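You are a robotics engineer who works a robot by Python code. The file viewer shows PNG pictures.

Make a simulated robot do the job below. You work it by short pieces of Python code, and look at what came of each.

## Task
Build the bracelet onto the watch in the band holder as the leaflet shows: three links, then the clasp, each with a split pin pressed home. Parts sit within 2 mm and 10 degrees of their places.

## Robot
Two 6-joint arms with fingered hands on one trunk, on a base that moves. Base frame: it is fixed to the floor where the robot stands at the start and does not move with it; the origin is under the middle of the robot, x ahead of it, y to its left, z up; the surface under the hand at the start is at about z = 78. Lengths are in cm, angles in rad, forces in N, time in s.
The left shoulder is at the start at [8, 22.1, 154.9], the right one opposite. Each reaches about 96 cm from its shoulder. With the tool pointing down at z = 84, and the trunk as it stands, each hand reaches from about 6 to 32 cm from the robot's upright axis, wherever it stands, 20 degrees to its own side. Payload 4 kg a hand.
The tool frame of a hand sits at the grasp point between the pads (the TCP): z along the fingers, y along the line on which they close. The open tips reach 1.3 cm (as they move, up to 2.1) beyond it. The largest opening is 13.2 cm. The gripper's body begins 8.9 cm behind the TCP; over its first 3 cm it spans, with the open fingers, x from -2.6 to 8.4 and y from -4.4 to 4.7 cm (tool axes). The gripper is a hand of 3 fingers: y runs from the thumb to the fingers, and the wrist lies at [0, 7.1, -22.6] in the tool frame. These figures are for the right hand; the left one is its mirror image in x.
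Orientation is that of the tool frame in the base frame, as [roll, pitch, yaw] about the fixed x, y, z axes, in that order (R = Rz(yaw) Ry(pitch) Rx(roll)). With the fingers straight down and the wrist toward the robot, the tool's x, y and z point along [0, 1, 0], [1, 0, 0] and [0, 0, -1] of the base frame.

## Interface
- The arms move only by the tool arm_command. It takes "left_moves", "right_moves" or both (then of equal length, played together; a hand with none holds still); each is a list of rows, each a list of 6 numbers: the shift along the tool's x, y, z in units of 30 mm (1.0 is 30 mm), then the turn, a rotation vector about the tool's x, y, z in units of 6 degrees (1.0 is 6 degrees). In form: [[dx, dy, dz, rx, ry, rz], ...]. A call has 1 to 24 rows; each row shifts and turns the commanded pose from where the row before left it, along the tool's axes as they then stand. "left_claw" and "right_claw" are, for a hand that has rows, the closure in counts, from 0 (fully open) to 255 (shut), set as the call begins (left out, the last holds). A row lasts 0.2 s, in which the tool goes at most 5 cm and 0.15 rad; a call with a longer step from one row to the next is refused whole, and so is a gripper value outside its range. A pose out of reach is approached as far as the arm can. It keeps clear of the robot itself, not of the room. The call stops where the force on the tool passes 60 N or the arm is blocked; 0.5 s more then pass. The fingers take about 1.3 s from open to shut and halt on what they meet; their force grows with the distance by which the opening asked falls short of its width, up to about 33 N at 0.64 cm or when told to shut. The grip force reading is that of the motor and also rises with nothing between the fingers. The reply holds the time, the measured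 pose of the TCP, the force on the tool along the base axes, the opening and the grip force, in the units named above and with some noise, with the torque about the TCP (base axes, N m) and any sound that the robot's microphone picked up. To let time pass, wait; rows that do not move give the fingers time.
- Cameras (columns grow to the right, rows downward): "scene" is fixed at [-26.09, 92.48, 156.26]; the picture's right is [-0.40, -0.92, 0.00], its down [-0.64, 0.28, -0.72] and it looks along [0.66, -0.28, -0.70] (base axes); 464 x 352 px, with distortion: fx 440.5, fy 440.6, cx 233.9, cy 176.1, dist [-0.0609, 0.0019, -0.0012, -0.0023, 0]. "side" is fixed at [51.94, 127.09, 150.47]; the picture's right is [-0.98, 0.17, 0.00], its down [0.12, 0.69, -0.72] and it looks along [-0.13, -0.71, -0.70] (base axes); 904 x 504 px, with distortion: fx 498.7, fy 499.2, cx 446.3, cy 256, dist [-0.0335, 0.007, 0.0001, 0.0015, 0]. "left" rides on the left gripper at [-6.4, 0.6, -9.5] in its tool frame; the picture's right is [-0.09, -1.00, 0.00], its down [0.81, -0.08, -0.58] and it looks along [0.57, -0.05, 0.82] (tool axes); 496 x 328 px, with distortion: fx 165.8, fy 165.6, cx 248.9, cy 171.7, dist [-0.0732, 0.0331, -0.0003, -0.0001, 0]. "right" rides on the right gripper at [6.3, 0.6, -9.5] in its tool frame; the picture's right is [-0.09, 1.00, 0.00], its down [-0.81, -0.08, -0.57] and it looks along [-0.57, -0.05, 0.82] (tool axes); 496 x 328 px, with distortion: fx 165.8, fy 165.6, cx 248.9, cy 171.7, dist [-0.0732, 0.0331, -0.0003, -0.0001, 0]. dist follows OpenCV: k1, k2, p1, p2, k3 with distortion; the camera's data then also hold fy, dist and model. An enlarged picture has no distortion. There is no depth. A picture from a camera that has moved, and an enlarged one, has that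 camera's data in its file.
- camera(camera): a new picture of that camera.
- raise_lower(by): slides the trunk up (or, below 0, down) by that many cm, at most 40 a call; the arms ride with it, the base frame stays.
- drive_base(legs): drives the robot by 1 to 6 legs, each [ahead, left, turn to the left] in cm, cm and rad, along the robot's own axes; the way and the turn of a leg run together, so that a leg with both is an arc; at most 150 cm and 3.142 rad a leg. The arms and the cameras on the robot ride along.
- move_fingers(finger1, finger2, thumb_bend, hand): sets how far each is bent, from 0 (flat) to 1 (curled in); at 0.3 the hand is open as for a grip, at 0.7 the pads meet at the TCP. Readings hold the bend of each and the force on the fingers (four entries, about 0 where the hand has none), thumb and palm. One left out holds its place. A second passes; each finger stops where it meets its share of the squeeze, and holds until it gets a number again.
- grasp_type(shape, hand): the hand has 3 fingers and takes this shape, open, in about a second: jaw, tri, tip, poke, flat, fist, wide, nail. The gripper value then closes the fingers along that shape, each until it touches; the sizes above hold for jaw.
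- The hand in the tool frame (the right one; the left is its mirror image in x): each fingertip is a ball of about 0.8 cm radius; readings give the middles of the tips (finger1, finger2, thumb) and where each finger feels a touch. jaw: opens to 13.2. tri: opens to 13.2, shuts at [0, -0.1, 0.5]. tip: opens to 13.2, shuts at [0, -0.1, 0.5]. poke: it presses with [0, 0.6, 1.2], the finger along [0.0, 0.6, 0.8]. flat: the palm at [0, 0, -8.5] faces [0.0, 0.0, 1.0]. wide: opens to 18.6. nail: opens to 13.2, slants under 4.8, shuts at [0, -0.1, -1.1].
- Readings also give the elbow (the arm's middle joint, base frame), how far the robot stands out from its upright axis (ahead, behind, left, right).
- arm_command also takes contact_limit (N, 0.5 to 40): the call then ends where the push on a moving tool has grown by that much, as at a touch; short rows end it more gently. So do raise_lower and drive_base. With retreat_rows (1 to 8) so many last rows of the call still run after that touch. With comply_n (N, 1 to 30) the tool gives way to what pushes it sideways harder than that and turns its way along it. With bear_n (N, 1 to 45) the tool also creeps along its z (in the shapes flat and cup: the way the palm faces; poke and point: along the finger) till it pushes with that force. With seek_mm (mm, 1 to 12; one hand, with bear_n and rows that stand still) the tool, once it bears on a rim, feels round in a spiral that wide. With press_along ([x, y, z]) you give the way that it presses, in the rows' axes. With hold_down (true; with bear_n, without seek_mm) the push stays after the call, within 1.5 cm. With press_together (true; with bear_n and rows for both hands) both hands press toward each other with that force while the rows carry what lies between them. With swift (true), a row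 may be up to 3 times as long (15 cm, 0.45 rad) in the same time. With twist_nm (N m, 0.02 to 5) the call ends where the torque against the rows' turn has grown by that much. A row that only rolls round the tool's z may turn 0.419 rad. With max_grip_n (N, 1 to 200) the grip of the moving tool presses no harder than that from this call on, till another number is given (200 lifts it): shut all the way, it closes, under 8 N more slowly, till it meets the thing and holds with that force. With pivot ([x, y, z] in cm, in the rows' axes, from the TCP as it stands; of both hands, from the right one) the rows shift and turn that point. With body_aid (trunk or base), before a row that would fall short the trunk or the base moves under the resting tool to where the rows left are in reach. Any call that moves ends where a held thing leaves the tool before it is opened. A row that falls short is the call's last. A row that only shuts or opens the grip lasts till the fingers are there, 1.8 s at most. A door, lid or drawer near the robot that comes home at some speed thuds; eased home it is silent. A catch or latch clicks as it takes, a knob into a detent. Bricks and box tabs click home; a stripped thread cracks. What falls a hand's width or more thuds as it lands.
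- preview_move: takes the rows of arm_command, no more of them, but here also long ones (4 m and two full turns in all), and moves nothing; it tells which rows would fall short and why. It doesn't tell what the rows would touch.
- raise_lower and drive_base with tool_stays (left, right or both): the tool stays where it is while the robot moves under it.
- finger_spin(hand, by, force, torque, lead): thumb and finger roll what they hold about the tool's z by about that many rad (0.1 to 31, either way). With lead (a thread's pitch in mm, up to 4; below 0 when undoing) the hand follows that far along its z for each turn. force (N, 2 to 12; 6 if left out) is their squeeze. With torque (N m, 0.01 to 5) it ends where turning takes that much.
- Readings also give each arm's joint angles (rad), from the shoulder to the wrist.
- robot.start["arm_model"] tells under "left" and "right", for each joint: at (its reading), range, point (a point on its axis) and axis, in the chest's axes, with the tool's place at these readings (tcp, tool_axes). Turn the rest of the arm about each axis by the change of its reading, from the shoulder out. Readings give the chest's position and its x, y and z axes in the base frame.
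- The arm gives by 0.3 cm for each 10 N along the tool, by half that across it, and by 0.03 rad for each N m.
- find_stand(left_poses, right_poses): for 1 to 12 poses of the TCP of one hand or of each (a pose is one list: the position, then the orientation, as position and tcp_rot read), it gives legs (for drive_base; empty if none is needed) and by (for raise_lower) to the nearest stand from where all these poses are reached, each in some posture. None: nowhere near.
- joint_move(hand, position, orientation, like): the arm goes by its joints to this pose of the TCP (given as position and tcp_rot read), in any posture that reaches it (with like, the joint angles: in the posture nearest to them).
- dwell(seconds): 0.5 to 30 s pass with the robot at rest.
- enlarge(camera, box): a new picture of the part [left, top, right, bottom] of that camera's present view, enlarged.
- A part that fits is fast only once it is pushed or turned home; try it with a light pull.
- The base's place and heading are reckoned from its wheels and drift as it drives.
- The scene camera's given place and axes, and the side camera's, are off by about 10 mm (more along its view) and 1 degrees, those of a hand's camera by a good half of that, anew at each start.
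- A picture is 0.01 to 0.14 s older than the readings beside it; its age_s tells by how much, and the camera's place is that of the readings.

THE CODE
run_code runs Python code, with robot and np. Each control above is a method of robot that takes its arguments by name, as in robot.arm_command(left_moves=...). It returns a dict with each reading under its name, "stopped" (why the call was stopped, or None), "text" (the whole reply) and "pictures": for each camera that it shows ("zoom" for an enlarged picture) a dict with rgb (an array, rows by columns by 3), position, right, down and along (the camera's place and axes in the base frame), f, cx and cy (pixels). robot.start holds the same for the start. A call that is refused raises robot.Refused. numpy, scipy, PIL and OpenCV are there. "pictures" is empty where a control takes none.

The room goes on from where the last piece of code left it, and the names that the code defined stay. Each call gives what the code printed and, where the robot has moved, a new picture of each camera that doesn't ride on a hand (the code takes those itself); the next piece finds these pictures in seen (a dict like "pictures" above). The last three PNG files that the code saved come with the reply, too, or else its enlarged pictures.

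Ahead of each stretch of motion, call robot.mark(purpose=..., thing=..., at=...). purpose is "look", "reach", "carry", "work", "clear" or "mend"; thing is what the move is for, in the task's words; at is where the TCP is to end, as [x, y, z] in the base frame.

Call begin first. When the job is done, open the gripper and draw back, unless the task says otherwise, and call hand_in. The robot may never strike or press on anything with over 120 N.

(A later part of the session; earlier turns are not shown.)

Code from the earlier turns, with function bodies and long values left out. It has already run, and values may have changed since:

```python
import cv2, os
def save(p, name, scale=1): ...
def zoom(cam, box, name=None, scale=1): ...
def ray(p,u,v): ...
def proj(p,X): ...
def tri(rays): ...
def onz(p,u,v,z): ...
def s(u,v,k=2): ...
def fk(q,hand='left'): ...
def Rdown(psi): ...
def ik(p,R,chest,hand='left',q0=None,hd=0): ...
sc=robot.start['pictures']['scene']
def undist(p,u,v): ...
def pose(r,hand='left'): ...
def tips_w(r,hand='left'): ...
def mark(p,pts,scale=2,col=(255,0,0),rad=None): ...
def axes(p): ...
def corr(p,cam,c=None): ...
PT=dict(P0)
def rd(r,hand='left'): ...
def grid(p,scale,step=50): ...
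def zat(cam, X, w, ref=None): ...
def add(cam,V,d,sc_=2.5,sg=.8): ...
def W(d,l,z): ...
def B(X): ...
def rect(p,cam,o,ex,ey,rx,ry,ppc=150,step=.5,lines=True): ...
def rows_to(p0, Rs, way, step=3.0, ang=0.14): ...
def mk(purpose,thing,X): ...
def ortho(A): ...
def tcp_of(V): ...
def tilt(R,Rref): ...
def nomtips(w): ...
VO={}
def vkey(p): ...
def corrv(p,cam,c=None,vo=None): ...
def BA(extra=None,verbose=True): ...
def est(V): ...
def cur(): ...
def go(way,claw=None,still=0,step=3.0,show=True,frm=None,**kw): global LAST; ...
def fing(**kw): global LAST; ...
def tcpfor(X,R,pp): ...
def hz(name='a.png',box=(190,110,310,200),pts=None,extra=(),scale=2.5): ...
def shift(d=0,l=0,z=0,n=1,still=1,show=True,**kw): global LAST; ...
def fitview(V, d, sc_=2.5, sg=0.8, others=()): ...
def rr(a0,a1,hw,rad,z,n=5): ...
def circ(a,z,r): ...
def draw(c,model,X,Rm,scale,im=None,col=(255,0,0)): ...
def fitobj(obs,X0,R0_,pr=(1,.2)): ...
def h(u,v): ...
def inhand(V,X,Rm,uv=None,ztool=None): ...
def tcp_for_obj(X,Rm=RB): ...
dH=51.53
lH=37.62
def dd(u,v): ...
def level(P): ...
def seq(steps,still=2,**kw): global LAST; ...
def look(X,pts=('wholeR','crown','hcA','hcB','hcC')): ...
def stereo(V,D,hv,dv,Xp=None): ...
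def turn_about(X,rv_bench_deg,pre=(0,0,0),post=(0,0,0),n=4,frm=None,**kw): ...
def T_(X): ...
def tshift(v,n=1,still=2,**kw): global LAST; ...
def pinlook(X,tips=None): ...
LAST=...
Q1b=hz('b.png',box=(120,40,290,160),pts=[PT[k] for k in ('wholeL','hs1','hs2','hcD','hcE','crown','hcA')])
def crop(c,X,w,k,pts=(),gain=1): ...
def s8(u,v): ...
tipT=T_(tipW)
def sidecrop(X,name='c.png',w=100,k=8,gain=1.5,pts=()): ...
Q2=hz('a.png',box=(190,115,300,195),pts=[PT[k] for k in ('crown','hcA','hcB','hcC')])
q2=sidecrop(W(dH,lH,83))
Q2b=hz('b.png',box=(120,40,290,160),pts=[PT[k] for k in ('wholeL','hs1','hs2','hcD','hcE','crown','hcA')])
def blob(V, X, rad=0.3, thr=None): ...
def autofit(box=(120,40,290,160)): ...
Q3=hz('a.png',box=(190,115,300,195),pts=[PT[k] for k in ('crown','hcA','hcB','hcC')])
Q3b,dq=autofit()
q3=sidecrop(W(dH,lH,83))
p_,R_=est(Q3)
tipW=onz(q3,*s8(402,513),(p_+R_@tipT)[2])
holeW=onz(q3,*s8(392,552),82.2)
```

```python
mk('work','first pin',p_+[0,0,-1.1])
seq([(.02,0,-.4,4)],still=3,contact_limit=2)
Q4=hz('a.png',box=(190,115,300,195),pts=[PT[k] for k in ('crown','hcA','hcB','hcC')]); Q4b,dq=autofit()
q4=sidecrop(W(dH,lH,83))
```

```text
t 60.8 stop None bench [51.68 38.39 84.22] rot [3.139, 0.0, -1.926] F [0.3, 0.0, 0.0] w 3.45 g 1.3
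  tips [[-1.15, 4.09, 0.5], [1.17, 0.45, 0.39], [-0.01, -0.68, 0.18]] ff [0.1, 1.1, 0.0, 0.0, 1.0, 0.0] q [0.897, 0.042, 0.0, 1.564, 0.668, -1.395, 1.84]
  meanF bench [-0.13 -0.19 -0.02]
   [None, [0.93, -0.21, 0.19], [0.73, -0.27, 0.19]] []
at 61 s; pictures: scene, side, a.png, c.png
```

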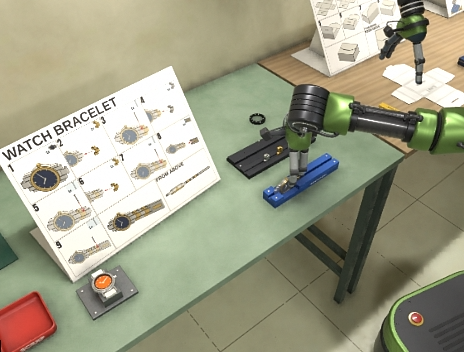

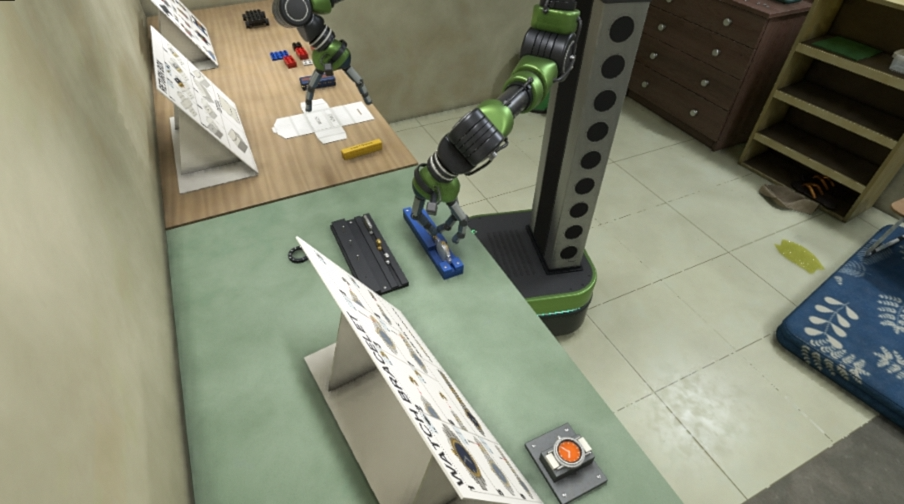

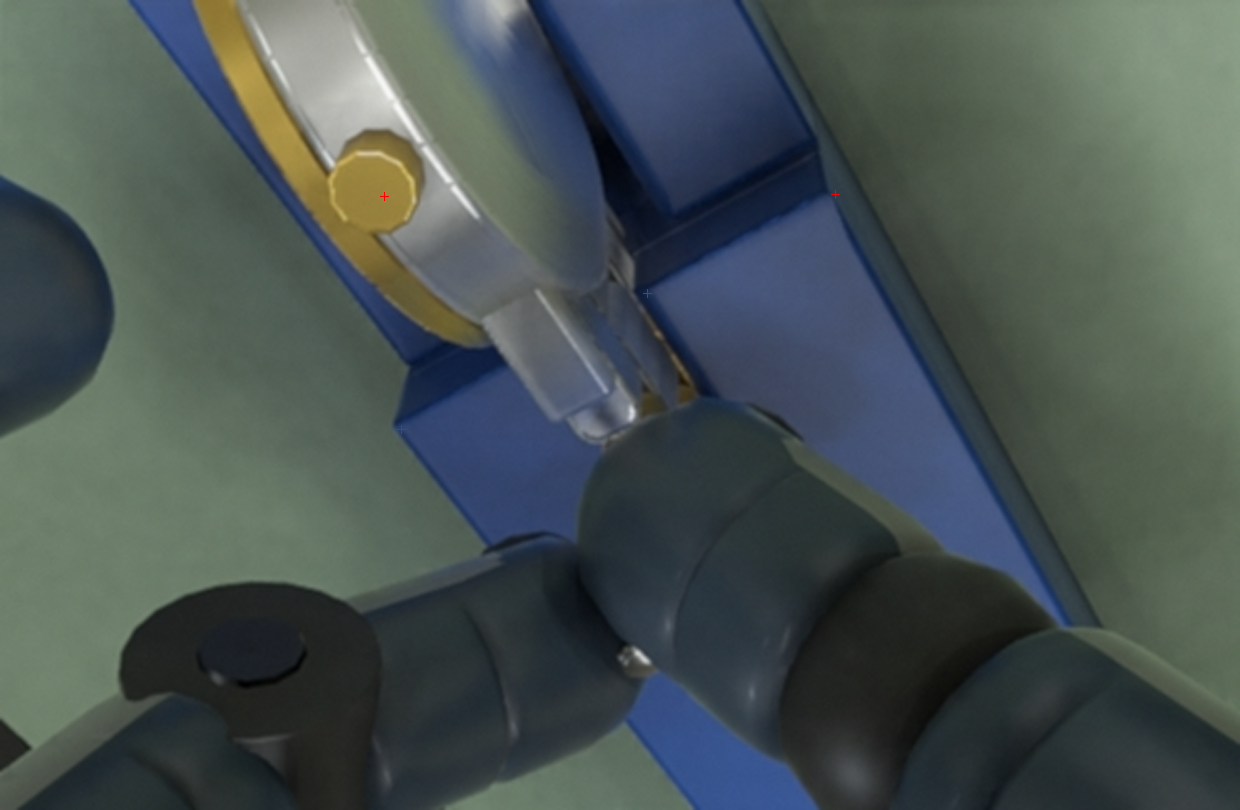

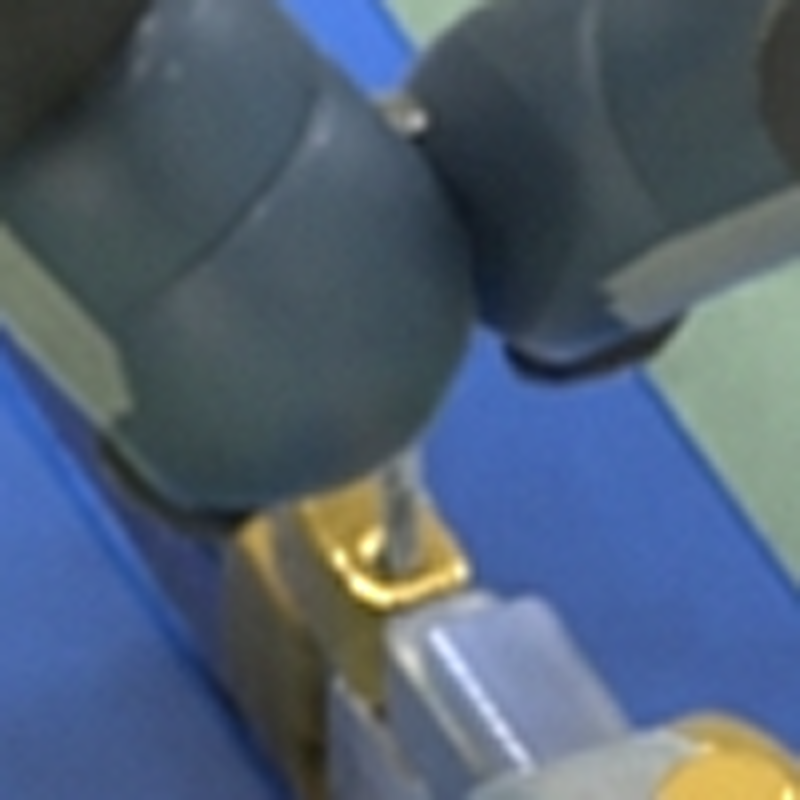

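```python
seq([(.03,0,-.8,8)],still=3,contact_limit=2.5)
Q5=hz('a.png',box=(190,115,300,195),pts=[PT[k] for k in ('crown','hcA','hcB','hcC')])
q5=sidecrop(W(dH,lH,83))
```

```text
t 61.9 stop stopped in row 4 (left hand): the held thing left the tool; the commanded pose is now the measured one bench [51.86 38.37 84.06] rot [3.139, 0.0, -1.926] F [0.3, -0.1, 0.3] w 3.49 g 0.2
  tips [[-1.15, 4.09, 0.5], [1.2, 0.47, 0.29], [-0.04, -0.82, 0.4]] ff [0.0, 0.0, 0.0, 0.0, 0.0, 0.1] q [0.897, 0.044, 0.0, 1.559, 0.668, -1.391, 1.838]
   None []
at 62 s; pictures: scene, side, a.png, c.png
```

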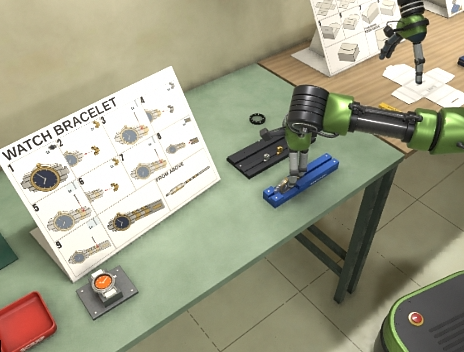

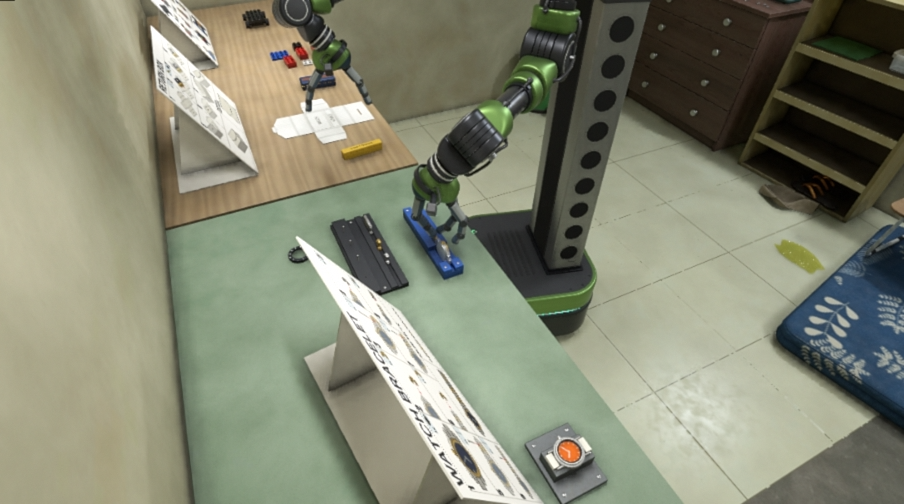

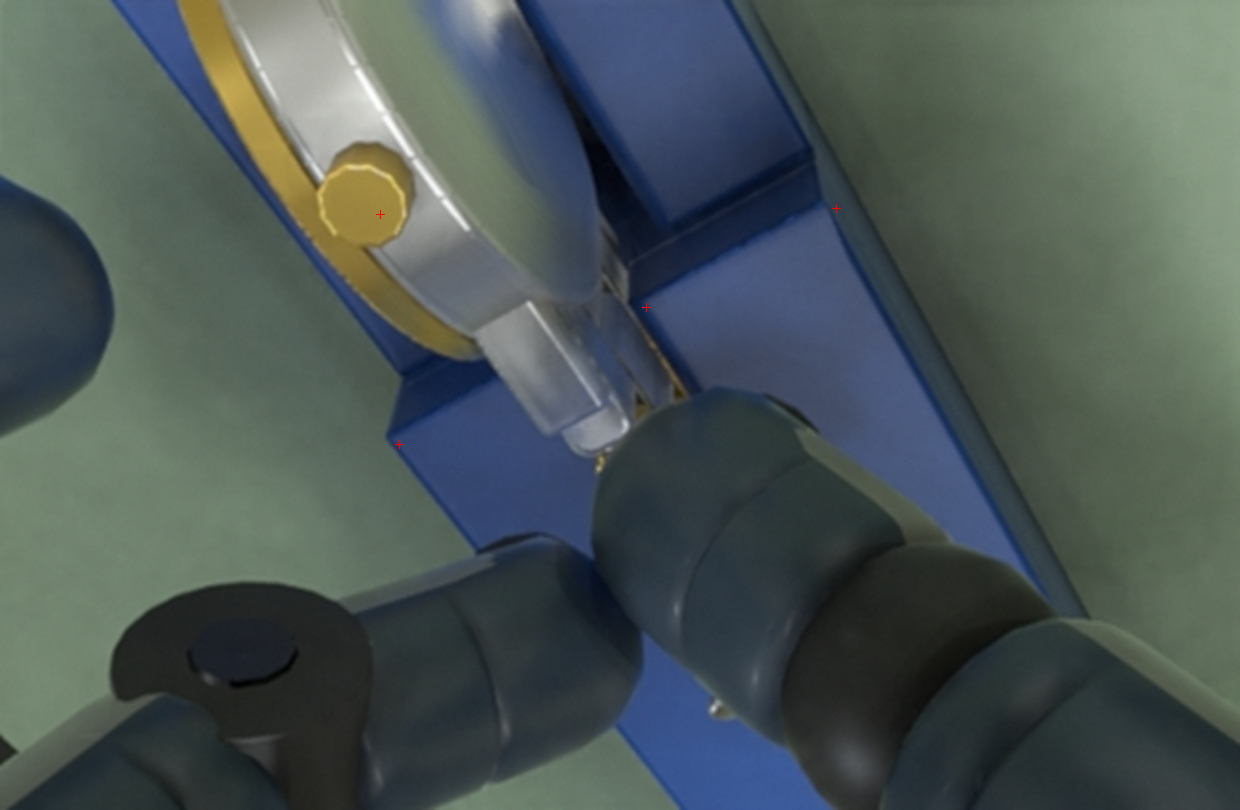

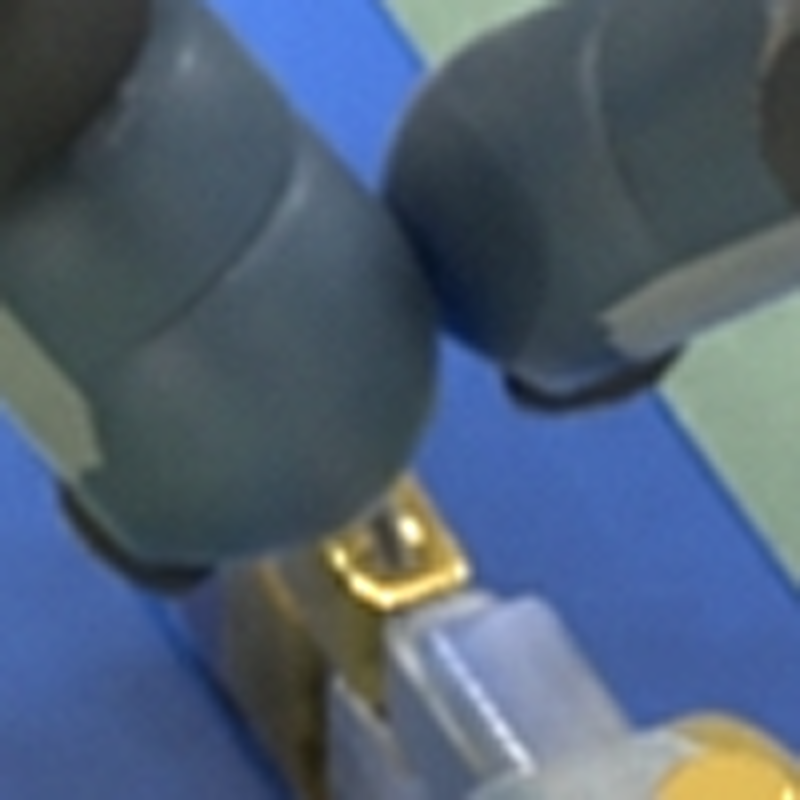

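```python
print(LAST['text'])
Q5b,dq=autofit()
fitview(Q5,{'crown':(362,205),'hcA':(822,200),'hcB':(634,300),'hcC':(387,436)},others=[(Q5b,dq)])
p_,R_=est(Q5); print('tcp',B(p_).round(2), 'hole in tool',T_(holeW))
Q5z=zoom('left',(215,140,298,195)); save(np.clip(Q5z['rgb']*1.4,0,255).astype(np.uint8),'a.png',2.5)
SQ=corr(zat('scene',W(dH,lH,83),77,sc),'scene'); qs,im=crop(SQ,W(dH,lH,83.3),120,8,gain=1.3); save(im,'b.png')
q5=sidecrop(W(dH,lH,83.3),w=120,gain=2)
```

```text
clock: 61.9
left_position: [39.67, 50.87, 84.06]
left_tcp_rot: [3.139, 0.0, -1.926]
left_ft_force: [0.3, -0.1, 0.3]
left_wrist_torque: [-0.05, 0.02, -0.01]
left_width: 3.49
left_grip_force: 0.2
left_shape: fingers
left_bend: [0.5, 0.72, 0.7]
left_finger forces: [0.0, 0.0, 0.0, 0.0, 0.0, 0.1]
left_fingertips: [[-1.15, 4.09, 0.5], [1.2, 0.47, 0.29], [-0.04, -0.82, 0.4]]
left_joint angles: [0.897, 0.044, 0.0, 1.559, 0.668, -1.391, 1.838]
left_elbow: [11.43, 26.49, 109.8]
right_position: [57.67, 6.96, 92.39]
right_tcp_rot: [-3.141, 0.001, 1.571]
right_ft_force: [0.9, -0.2, -0.4]
right_wrist_torque: [-0.02, 0.0, 0.05]
right_width: 13.19
right_grip_force: 0.0
right_shape: jaw
right_bend: [0.3, 0.3, 0.3]
right_finger forces: [0.0, 0.0, 0.0, 0.0, 0.1, 0.0]
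right_fingertips: [[1.16, 7.44, 0.49], [-1.25, 7.36, 0.45], [-0.02, -7.55, 0.38]]
right_joint angles: [-0.475, 0.843, 0.0, 0.553, 0.33, -2.016, 0.522]
right_elbow: [35.03, -8.2, 124.74]
left joints allow a turn about the tool's z of: [1.047, -0.873]
trunk travel left (down, up): [-72.1, 11.9]
robot x, y, heading: [0.21, 0.05, -0.0]
stands out: [71.4, 29.0, 59.8, 31.5]
chest position: [0.37, 0.23, 146.87]
chest axes: [[1.0, 0.0, -0.0025], [0.0, 1.0, -0.0015], [0.0025, 0.0015, 1.0]]
stopped in row 4 (left hand): the held thing left the tool; the commanded pose is now the measured one
view off [ 0.08  -0.078  0.057] res [ 0.4 -0.   0.   0.1 -0.3  0.1 -0.1  0.4  0.4 -0.5 -0.2  0.1]
tcp [51.85 38.31 84.12] hole in tool [ 0.69  -0.205  1.919]
at 62 s; pictures: a.png, b.png, c.png
```

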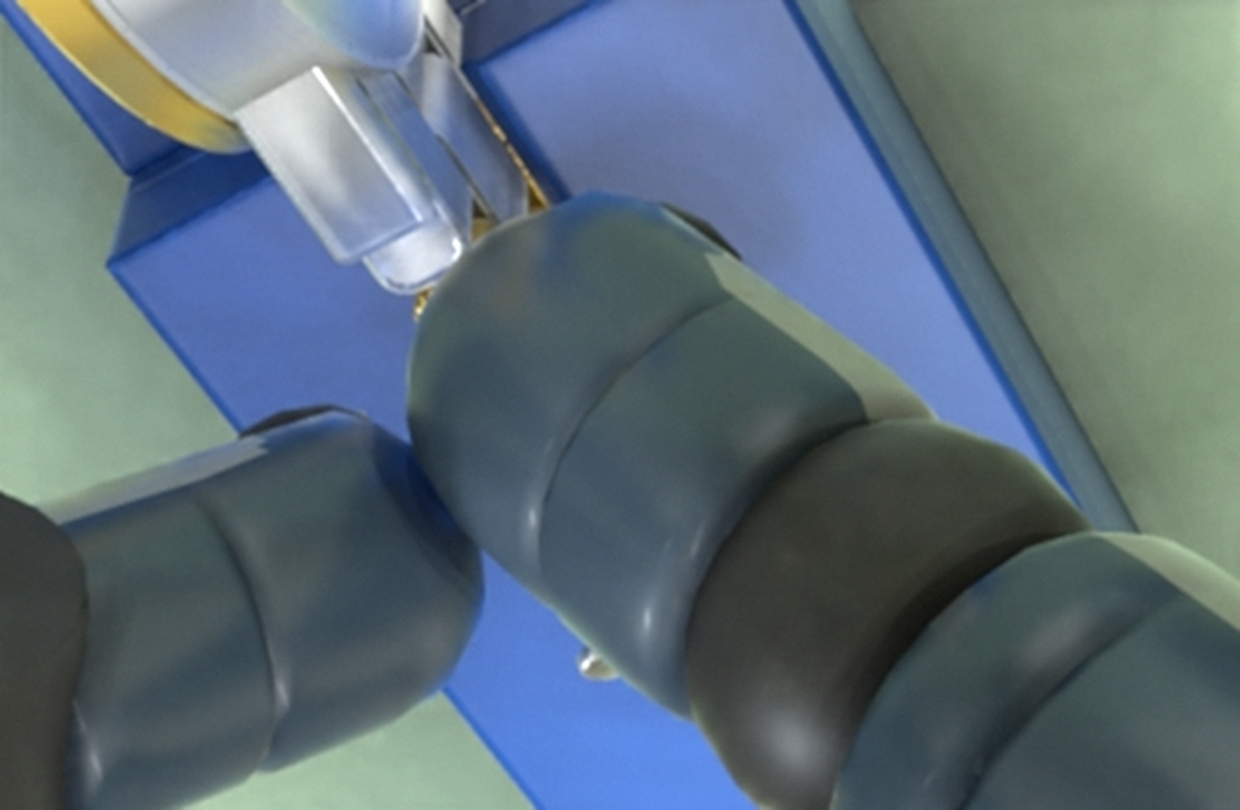

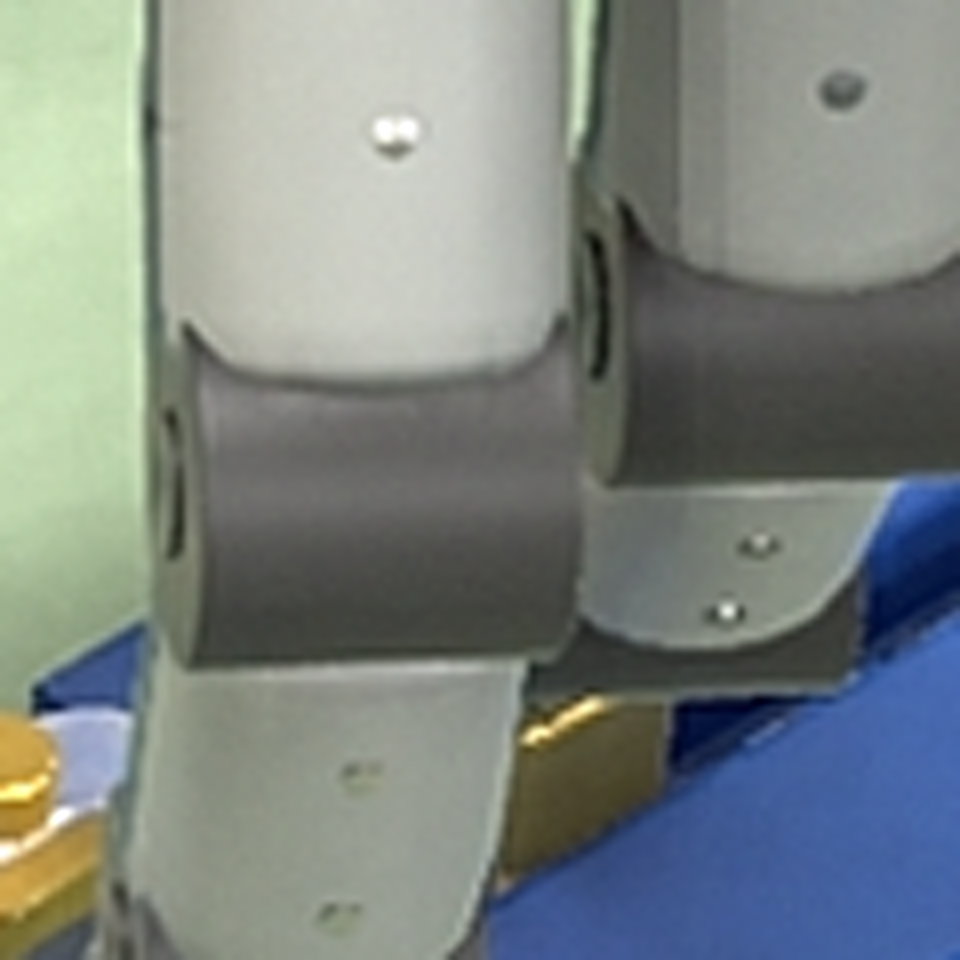

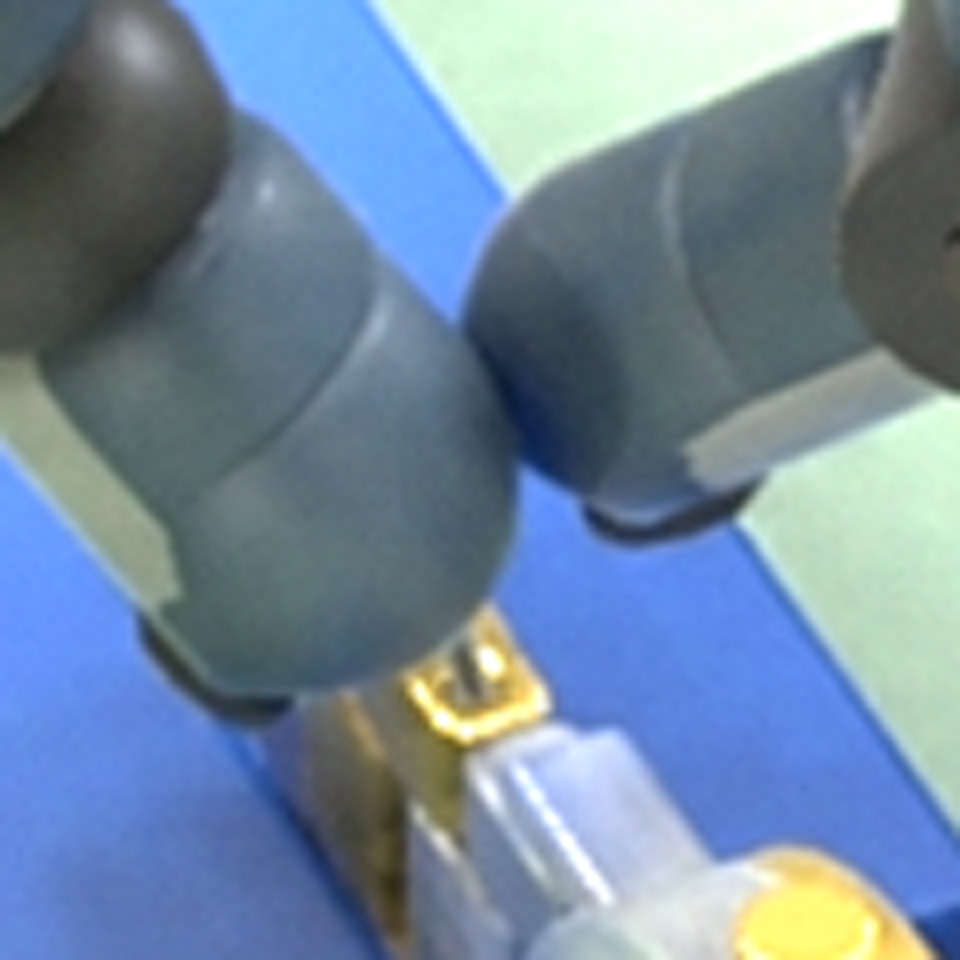

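```python
cz=corrv(Q5z,'left'); o,d=ray(cz,*h(611,655))
for Lx in (2.0,2.15,2.3):
    b=(o-holeW)@d; t=-b-np.sqrt(b*b-((o-holeW)@(o-holeW)-Lx**2)); X=o+t*d; v=(X-holeW)/Lx
    print(Lx,'head',B(X).round(2),'tool',T_(X),'lean',np.degrees(np.arccos(v[2])).round(1),'at ball height',T_(holeW+v*(83.78-82.2)/v[2]), 'side px',((proj(q5,X)+.5)*8).round(0))
```

```text
2.0 head [51.71 36.32 83.7 ] tool [ 1.696 -1.059  0.416] lean 41.3 at ball height [ 1.748 -1.104  0.338] side px [322. 247.]
2.15 head [51.85 36.58 84.06] tool [ 1.401 -1.014  0.058] lean 30.1 at ball height [ 1.294 -0.892  0.338] side px [318. 229.]
2.3 head [51.94 36.76 84.3 ] tool [ 1.202 -0.984 -0.184] lean 23.9 at ball height [ 1.075 -0.79   0.338] side px [315. 216.]
at 62 s; pictures: none, as the robot has not moved
```

```python
mk('mend','first pin',p_+R_@np.array([1.06,-1.14,0]))
fing(finger2=.678,thumb_bend=.672)
Q6=zoom('left',(205,140,288,195)); save(np.clip(Q6['rgb']*1.3,0,255).astype(np.uint8),'a.png',2.5)
q6=sidecrop(W(dH,lH,83.3),w=120,gain=1.7)
```

```text
t 62.8 stop None bench [51.85 38.36 84.07] rot [3.139, -0.002, -1.926] F [-0.8, -0.2, -0.7] w 4.13 g 0.1
  tips [[-1.15, 4.09, 0.5], [1.28, 1.3, 0.46], [0.0, -1.46, 0.37]] ff [0.0, 0.0, 0.1, 0.1, 0.1, 0.0] q [0.897, 0.044, 0.0, 1.559, 0.668, -1.391, 1.838]
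  bend [0.5, 0.67, 0.67] []
at 63 s; pictures: scene, side, a.png, c.png
```

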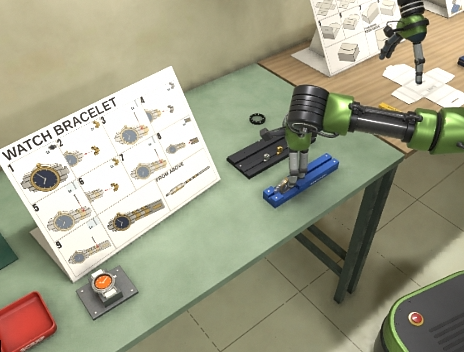

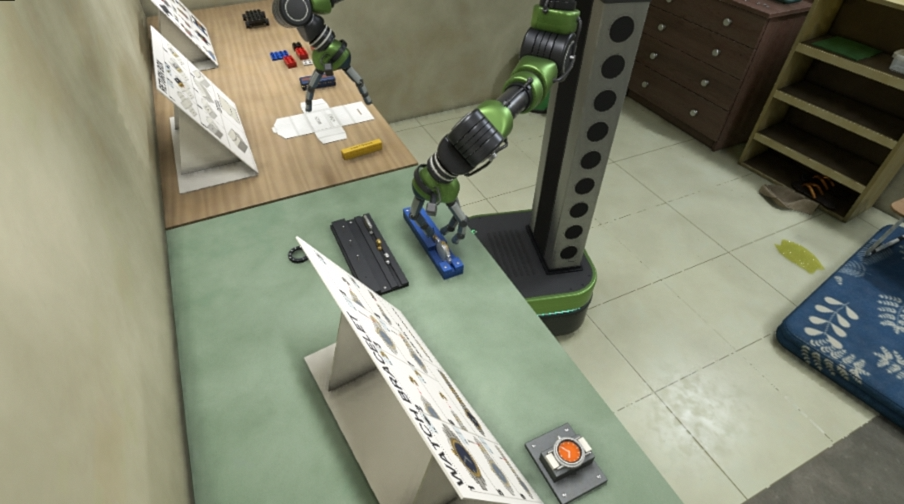

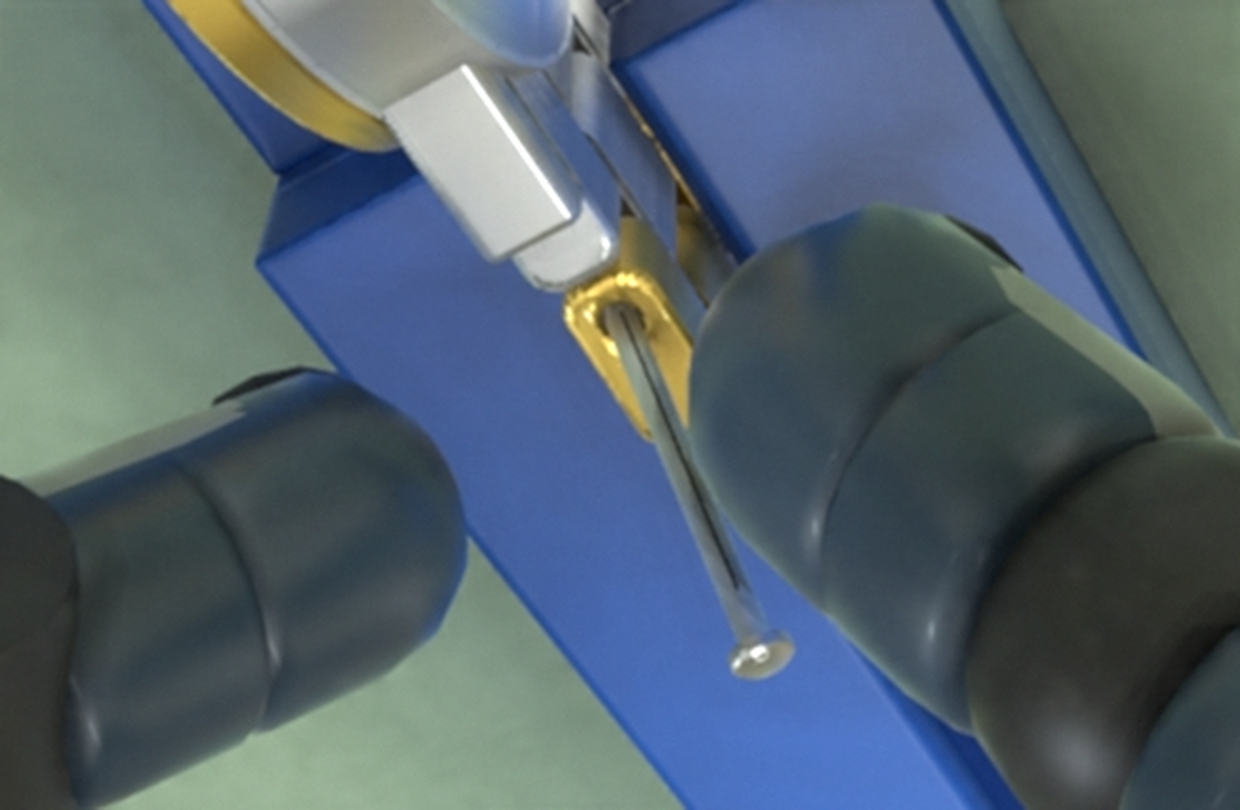

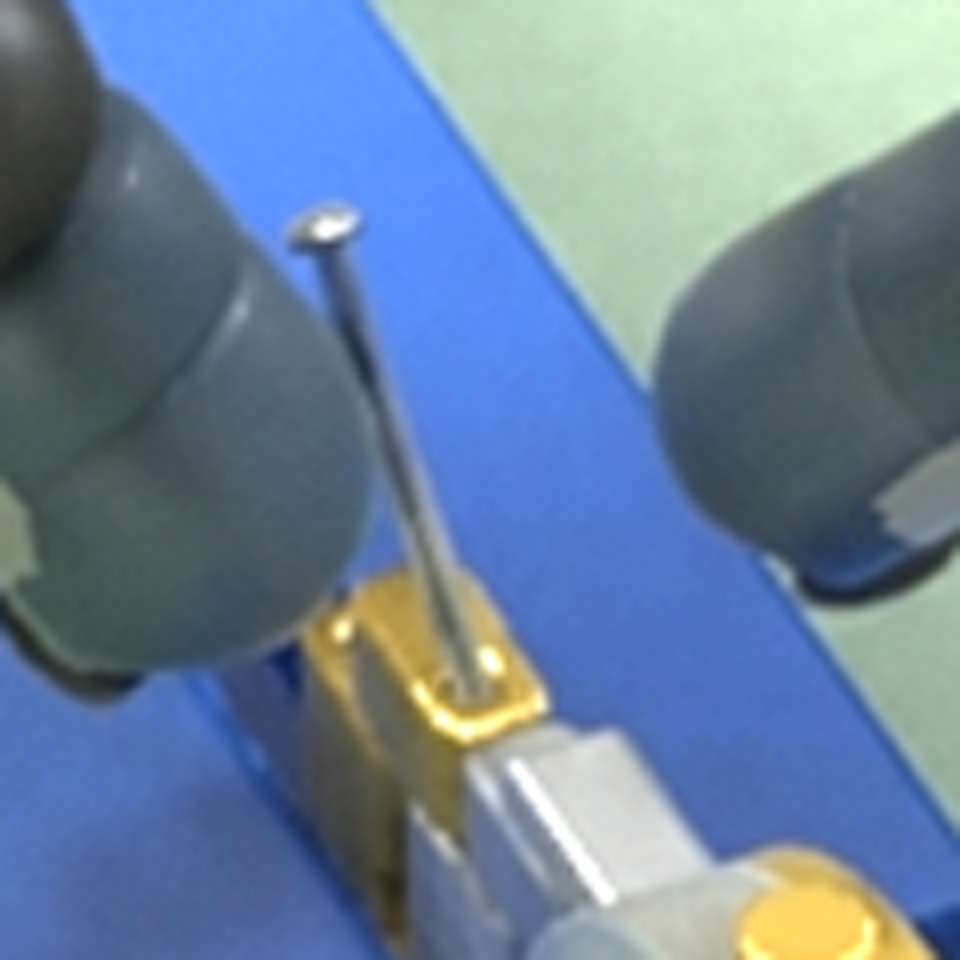

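```python
c6=corrv(Q6,'left',vo=VO[vkey(Q5)])
hd,e=tri([ray(c6,*h(761,655)),ray(q6,*s8(325,228))]); hm=onz(c6,*h(622,322),82.2); print(B(hd).round(2),e,T_(hd),'mouth',B(hm).round(2),T_(hm),np.linalg.norm(hd-hm))
v=(hd-hm)/np.linalg.norm(hd-hm); pb=T_(hm+v*(83.78-82.2)/v[2]); print('at ball height',pb,np.degrees(np.arccos(v[2])))
mv=np.array([pb[0]-.10,pb[1]-.32,0]); print(mv)
tshift(mv,n=6,still=2)
Q7=zoom('left',(205,125,288,180)); save(np.clip(Q7['rgb']*1.3,0,255).astype(np.uint8),'a.png',2.5)
Q7a=hz('b.png',box=(190,115,300,195),pts=[PT[k] for k in ('crown','hcA','hcB','hcC')]); Q7b,dq=autofit()
q7=sidecrop(W(dH,lH,83.3),w=120,gain=1.7)
```

```text
[51.8  36.52 83.99] [0.019900329160355376, 0.01990032916035733] [ 1.481 -1.018  0.129] mouth [51.63 37.62 82.2 ] [ 0.689 -0.235  1.919] 2.1083606179014125
at ball height [ 1.388 -0.926  0.338] 31.93263329485237
[ 1.288 -1.246  0.   ]
t 64.5 stop None bench [52.13 36.65 84.12] rot [3.137, 0.0, -1.926] F [0.1, 0.4, 0.1] w 4.13 g 0.0
  tips [[-1.15, 4.09, 0.5], [1.28, 1.3, 0.46], [0.0, -1.46, 0.37]] ff [0.1, 0.0, 0.0, 0.0, 0.0, 0.0] q [0.855, 0.021, 0.0, 1.585, 0.66, -1.37, 1.874]
  meanF bench [ 0.26 -0.22 -0.13]
at 65 s; pictures: scene, side, a.png, b.png, c.png
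```

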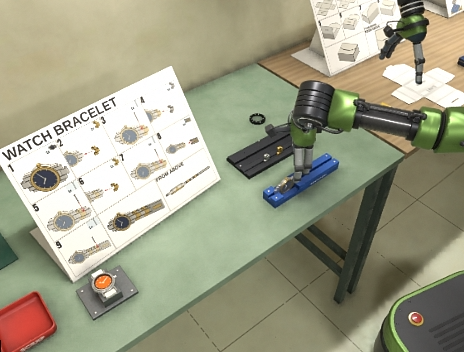

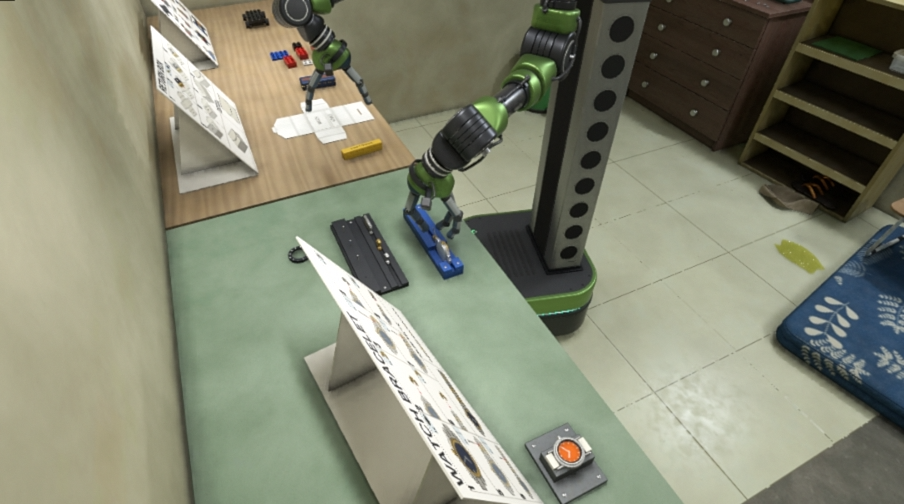

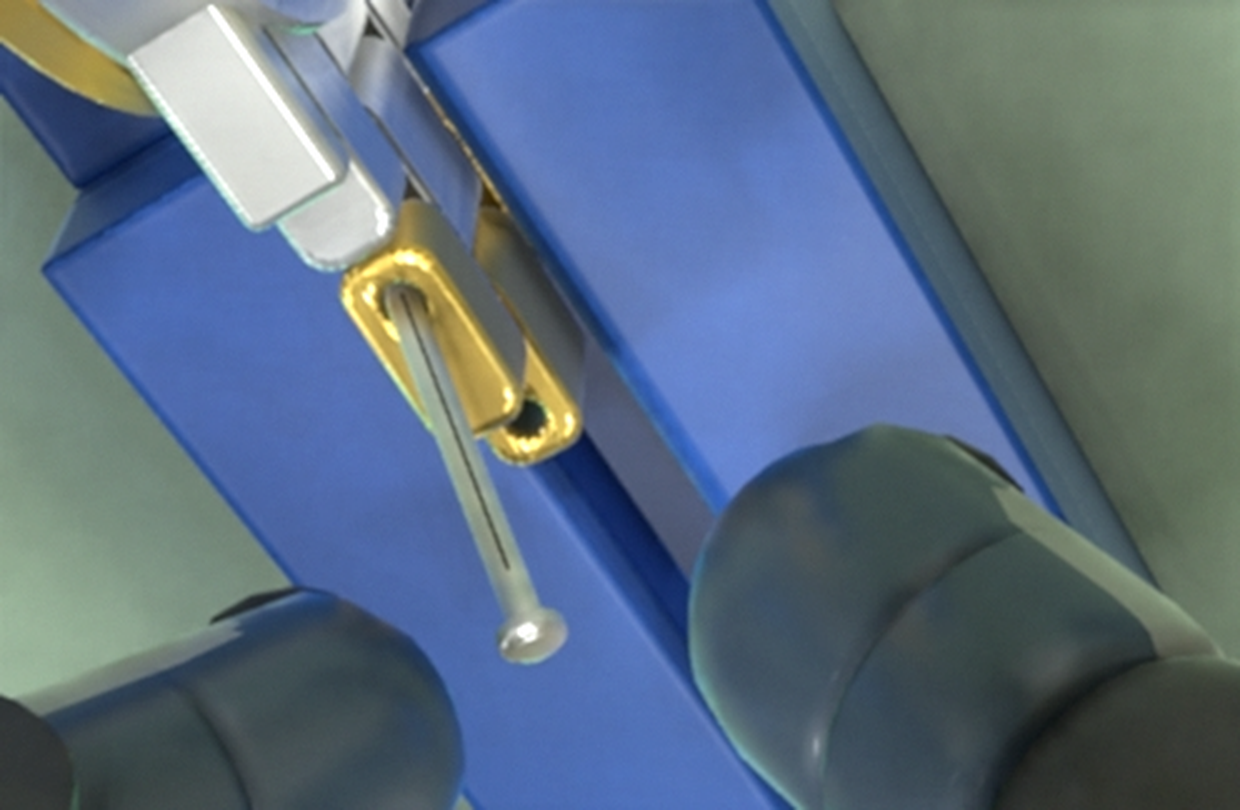

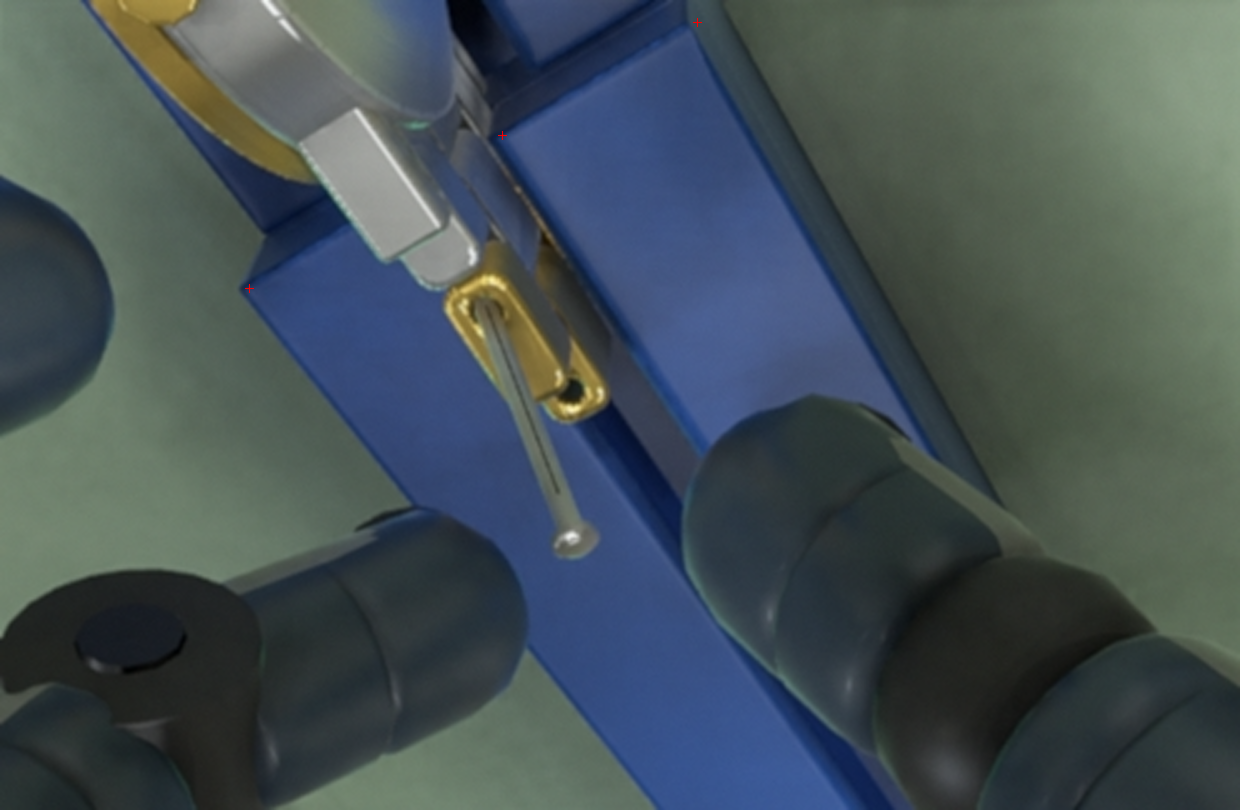

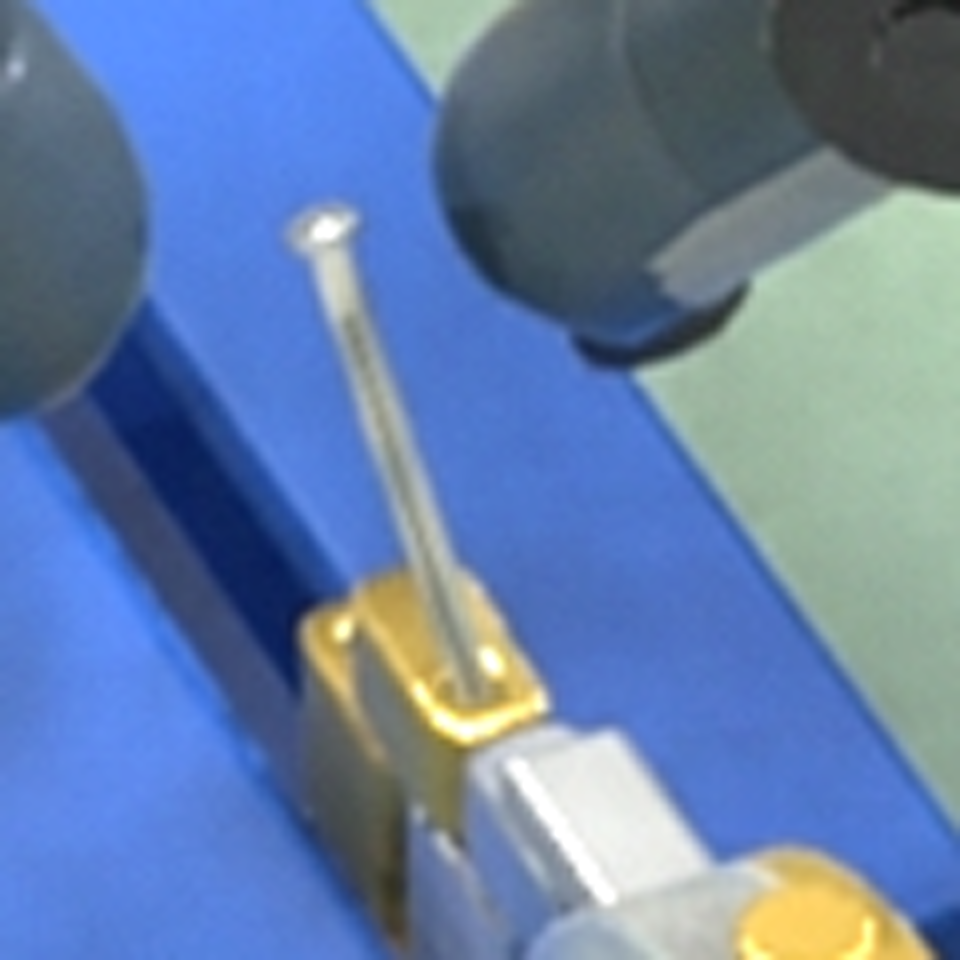

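```python
fitview(Q7a,{'hcA':(692,22),'hcB':(498,137),'hcC':(242,289)},others=[(Q7b,dq)]); print(dq)
p_,R_=est(Q7a); c7=corrv(Q7,'left')
hd,e=tri([ray(c6,*h(761,655)),ray(c7,*h(532,635)),ray(q7,*s8(324,228))]); hm,e2=tri([ray(c6,*h(622,322)),ray(c7,*h(402,300)),ray(q7,*s8(472,690))])
print('head',B(hd).round(2),np.round(e,3),T_(hd),'mouth',B(hm).round(2),np.round(e2,3),T_(hm),np.linalg.norm(hd-hm))
hm=onz(c7,*h(402,300),82.2); print(B(hm).round(2),T_(hm),'tcp',B(p_).round(2))
```

```text
view off [ 0.039 -0.01   0.002] res [-0.2  0.5 -0.6 -0.4  0.7  0.4  0.2 -0.6]
{'hs2': (260.5516683690841, 113.86797752808988)}
head [51.85 36.62 84.09] [0.026 0.01  0.018] [0.068 0.202 0.055] mouth [51.62 37.65 82.2 ] [0.033 0.023 0.011] [-0.641  0.993  1.945] 2.1686939489161494
[51.61 37.67 82.2 ] [-0.654  1.012  1.947] tcp [52.05 36.55 84.15]
at 65 s; pictures: none, as the robot has not moved
```

```python
tshift([.03,-.03,.35],n=2,still=0)
fing(finger2=.724,thumb_bend=.712)
Q8=zoom('left',(205,125,288,180)); save(np.clip(Q8['rgb']*1.3,0,255).astype(np.uint8),'b.png',2.5)
tshift([-.72,.70,0],n=10,still=2)
Q9=zoom('left',(205,135,288,190)); save(np.clip(Q9['rgb']*1.3,0,255).astype(np.uint8),'a.png',2.5)
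q9=sidecrop(W(dH,lH,83.3),w=120,gain=1.7)
```

```text
t 65.4 stop None bench [52.07 36.53 83.7 ] rot [3.139, -0.002, -1.926] F [0.0, -0.3, -0.4] w 4.13 g 0.1
  tips [[-1.15, 4.09, 0.5], [1.28, 1.3, 0.46], [0.0, -1.46, 0.37]] ff [0.0, 0.0, 0.0, 0.0, 0.1, 0.0] q [0.853, 0.024, 0.0, 1.571, 0.661, -1.36, 1.868]
t 66.2 stop None bench [52.08 36.53 83.69] rot [3.139, -0.002, -1.926] F [0.6, -0.4, -0.7] w 3.54 g 0.2
  tips [[-1.15, 4.09, 0.5], [1.24, 0.47, 0.36], [0.03, -0.82, 0.27]] ff [0.0, 0.0, 0.0, 0.0, 0.1, 0.0] q [0.853, 0.024, 0.0, 1.571, 0.661, -1.358, 1.868]
  bend [0.5, 0.72, 0.72] []
t 68.7 stop None bench [52.11 37.37 83.81] rot [3.139, -0.002, -1.926] F [0.6, 0.2, 0.1] w 3.54 g 0.0
  tips [[-1.15, 4.09, 0.5], [1.22, 0.37, 0.32], [0.03, -0.82, 0.27]] ff [0.1, 0.0, 0.0, 0.0, 0.0, 0.1] q [0.876, 0.035, 0.0, 1.559, 0.665, -1.372, 1.848]
  meanF bench [ 0.01 -0.15 -0.01]
at 69 s; pictures: scene, side, b.png, a.png, c.png
```

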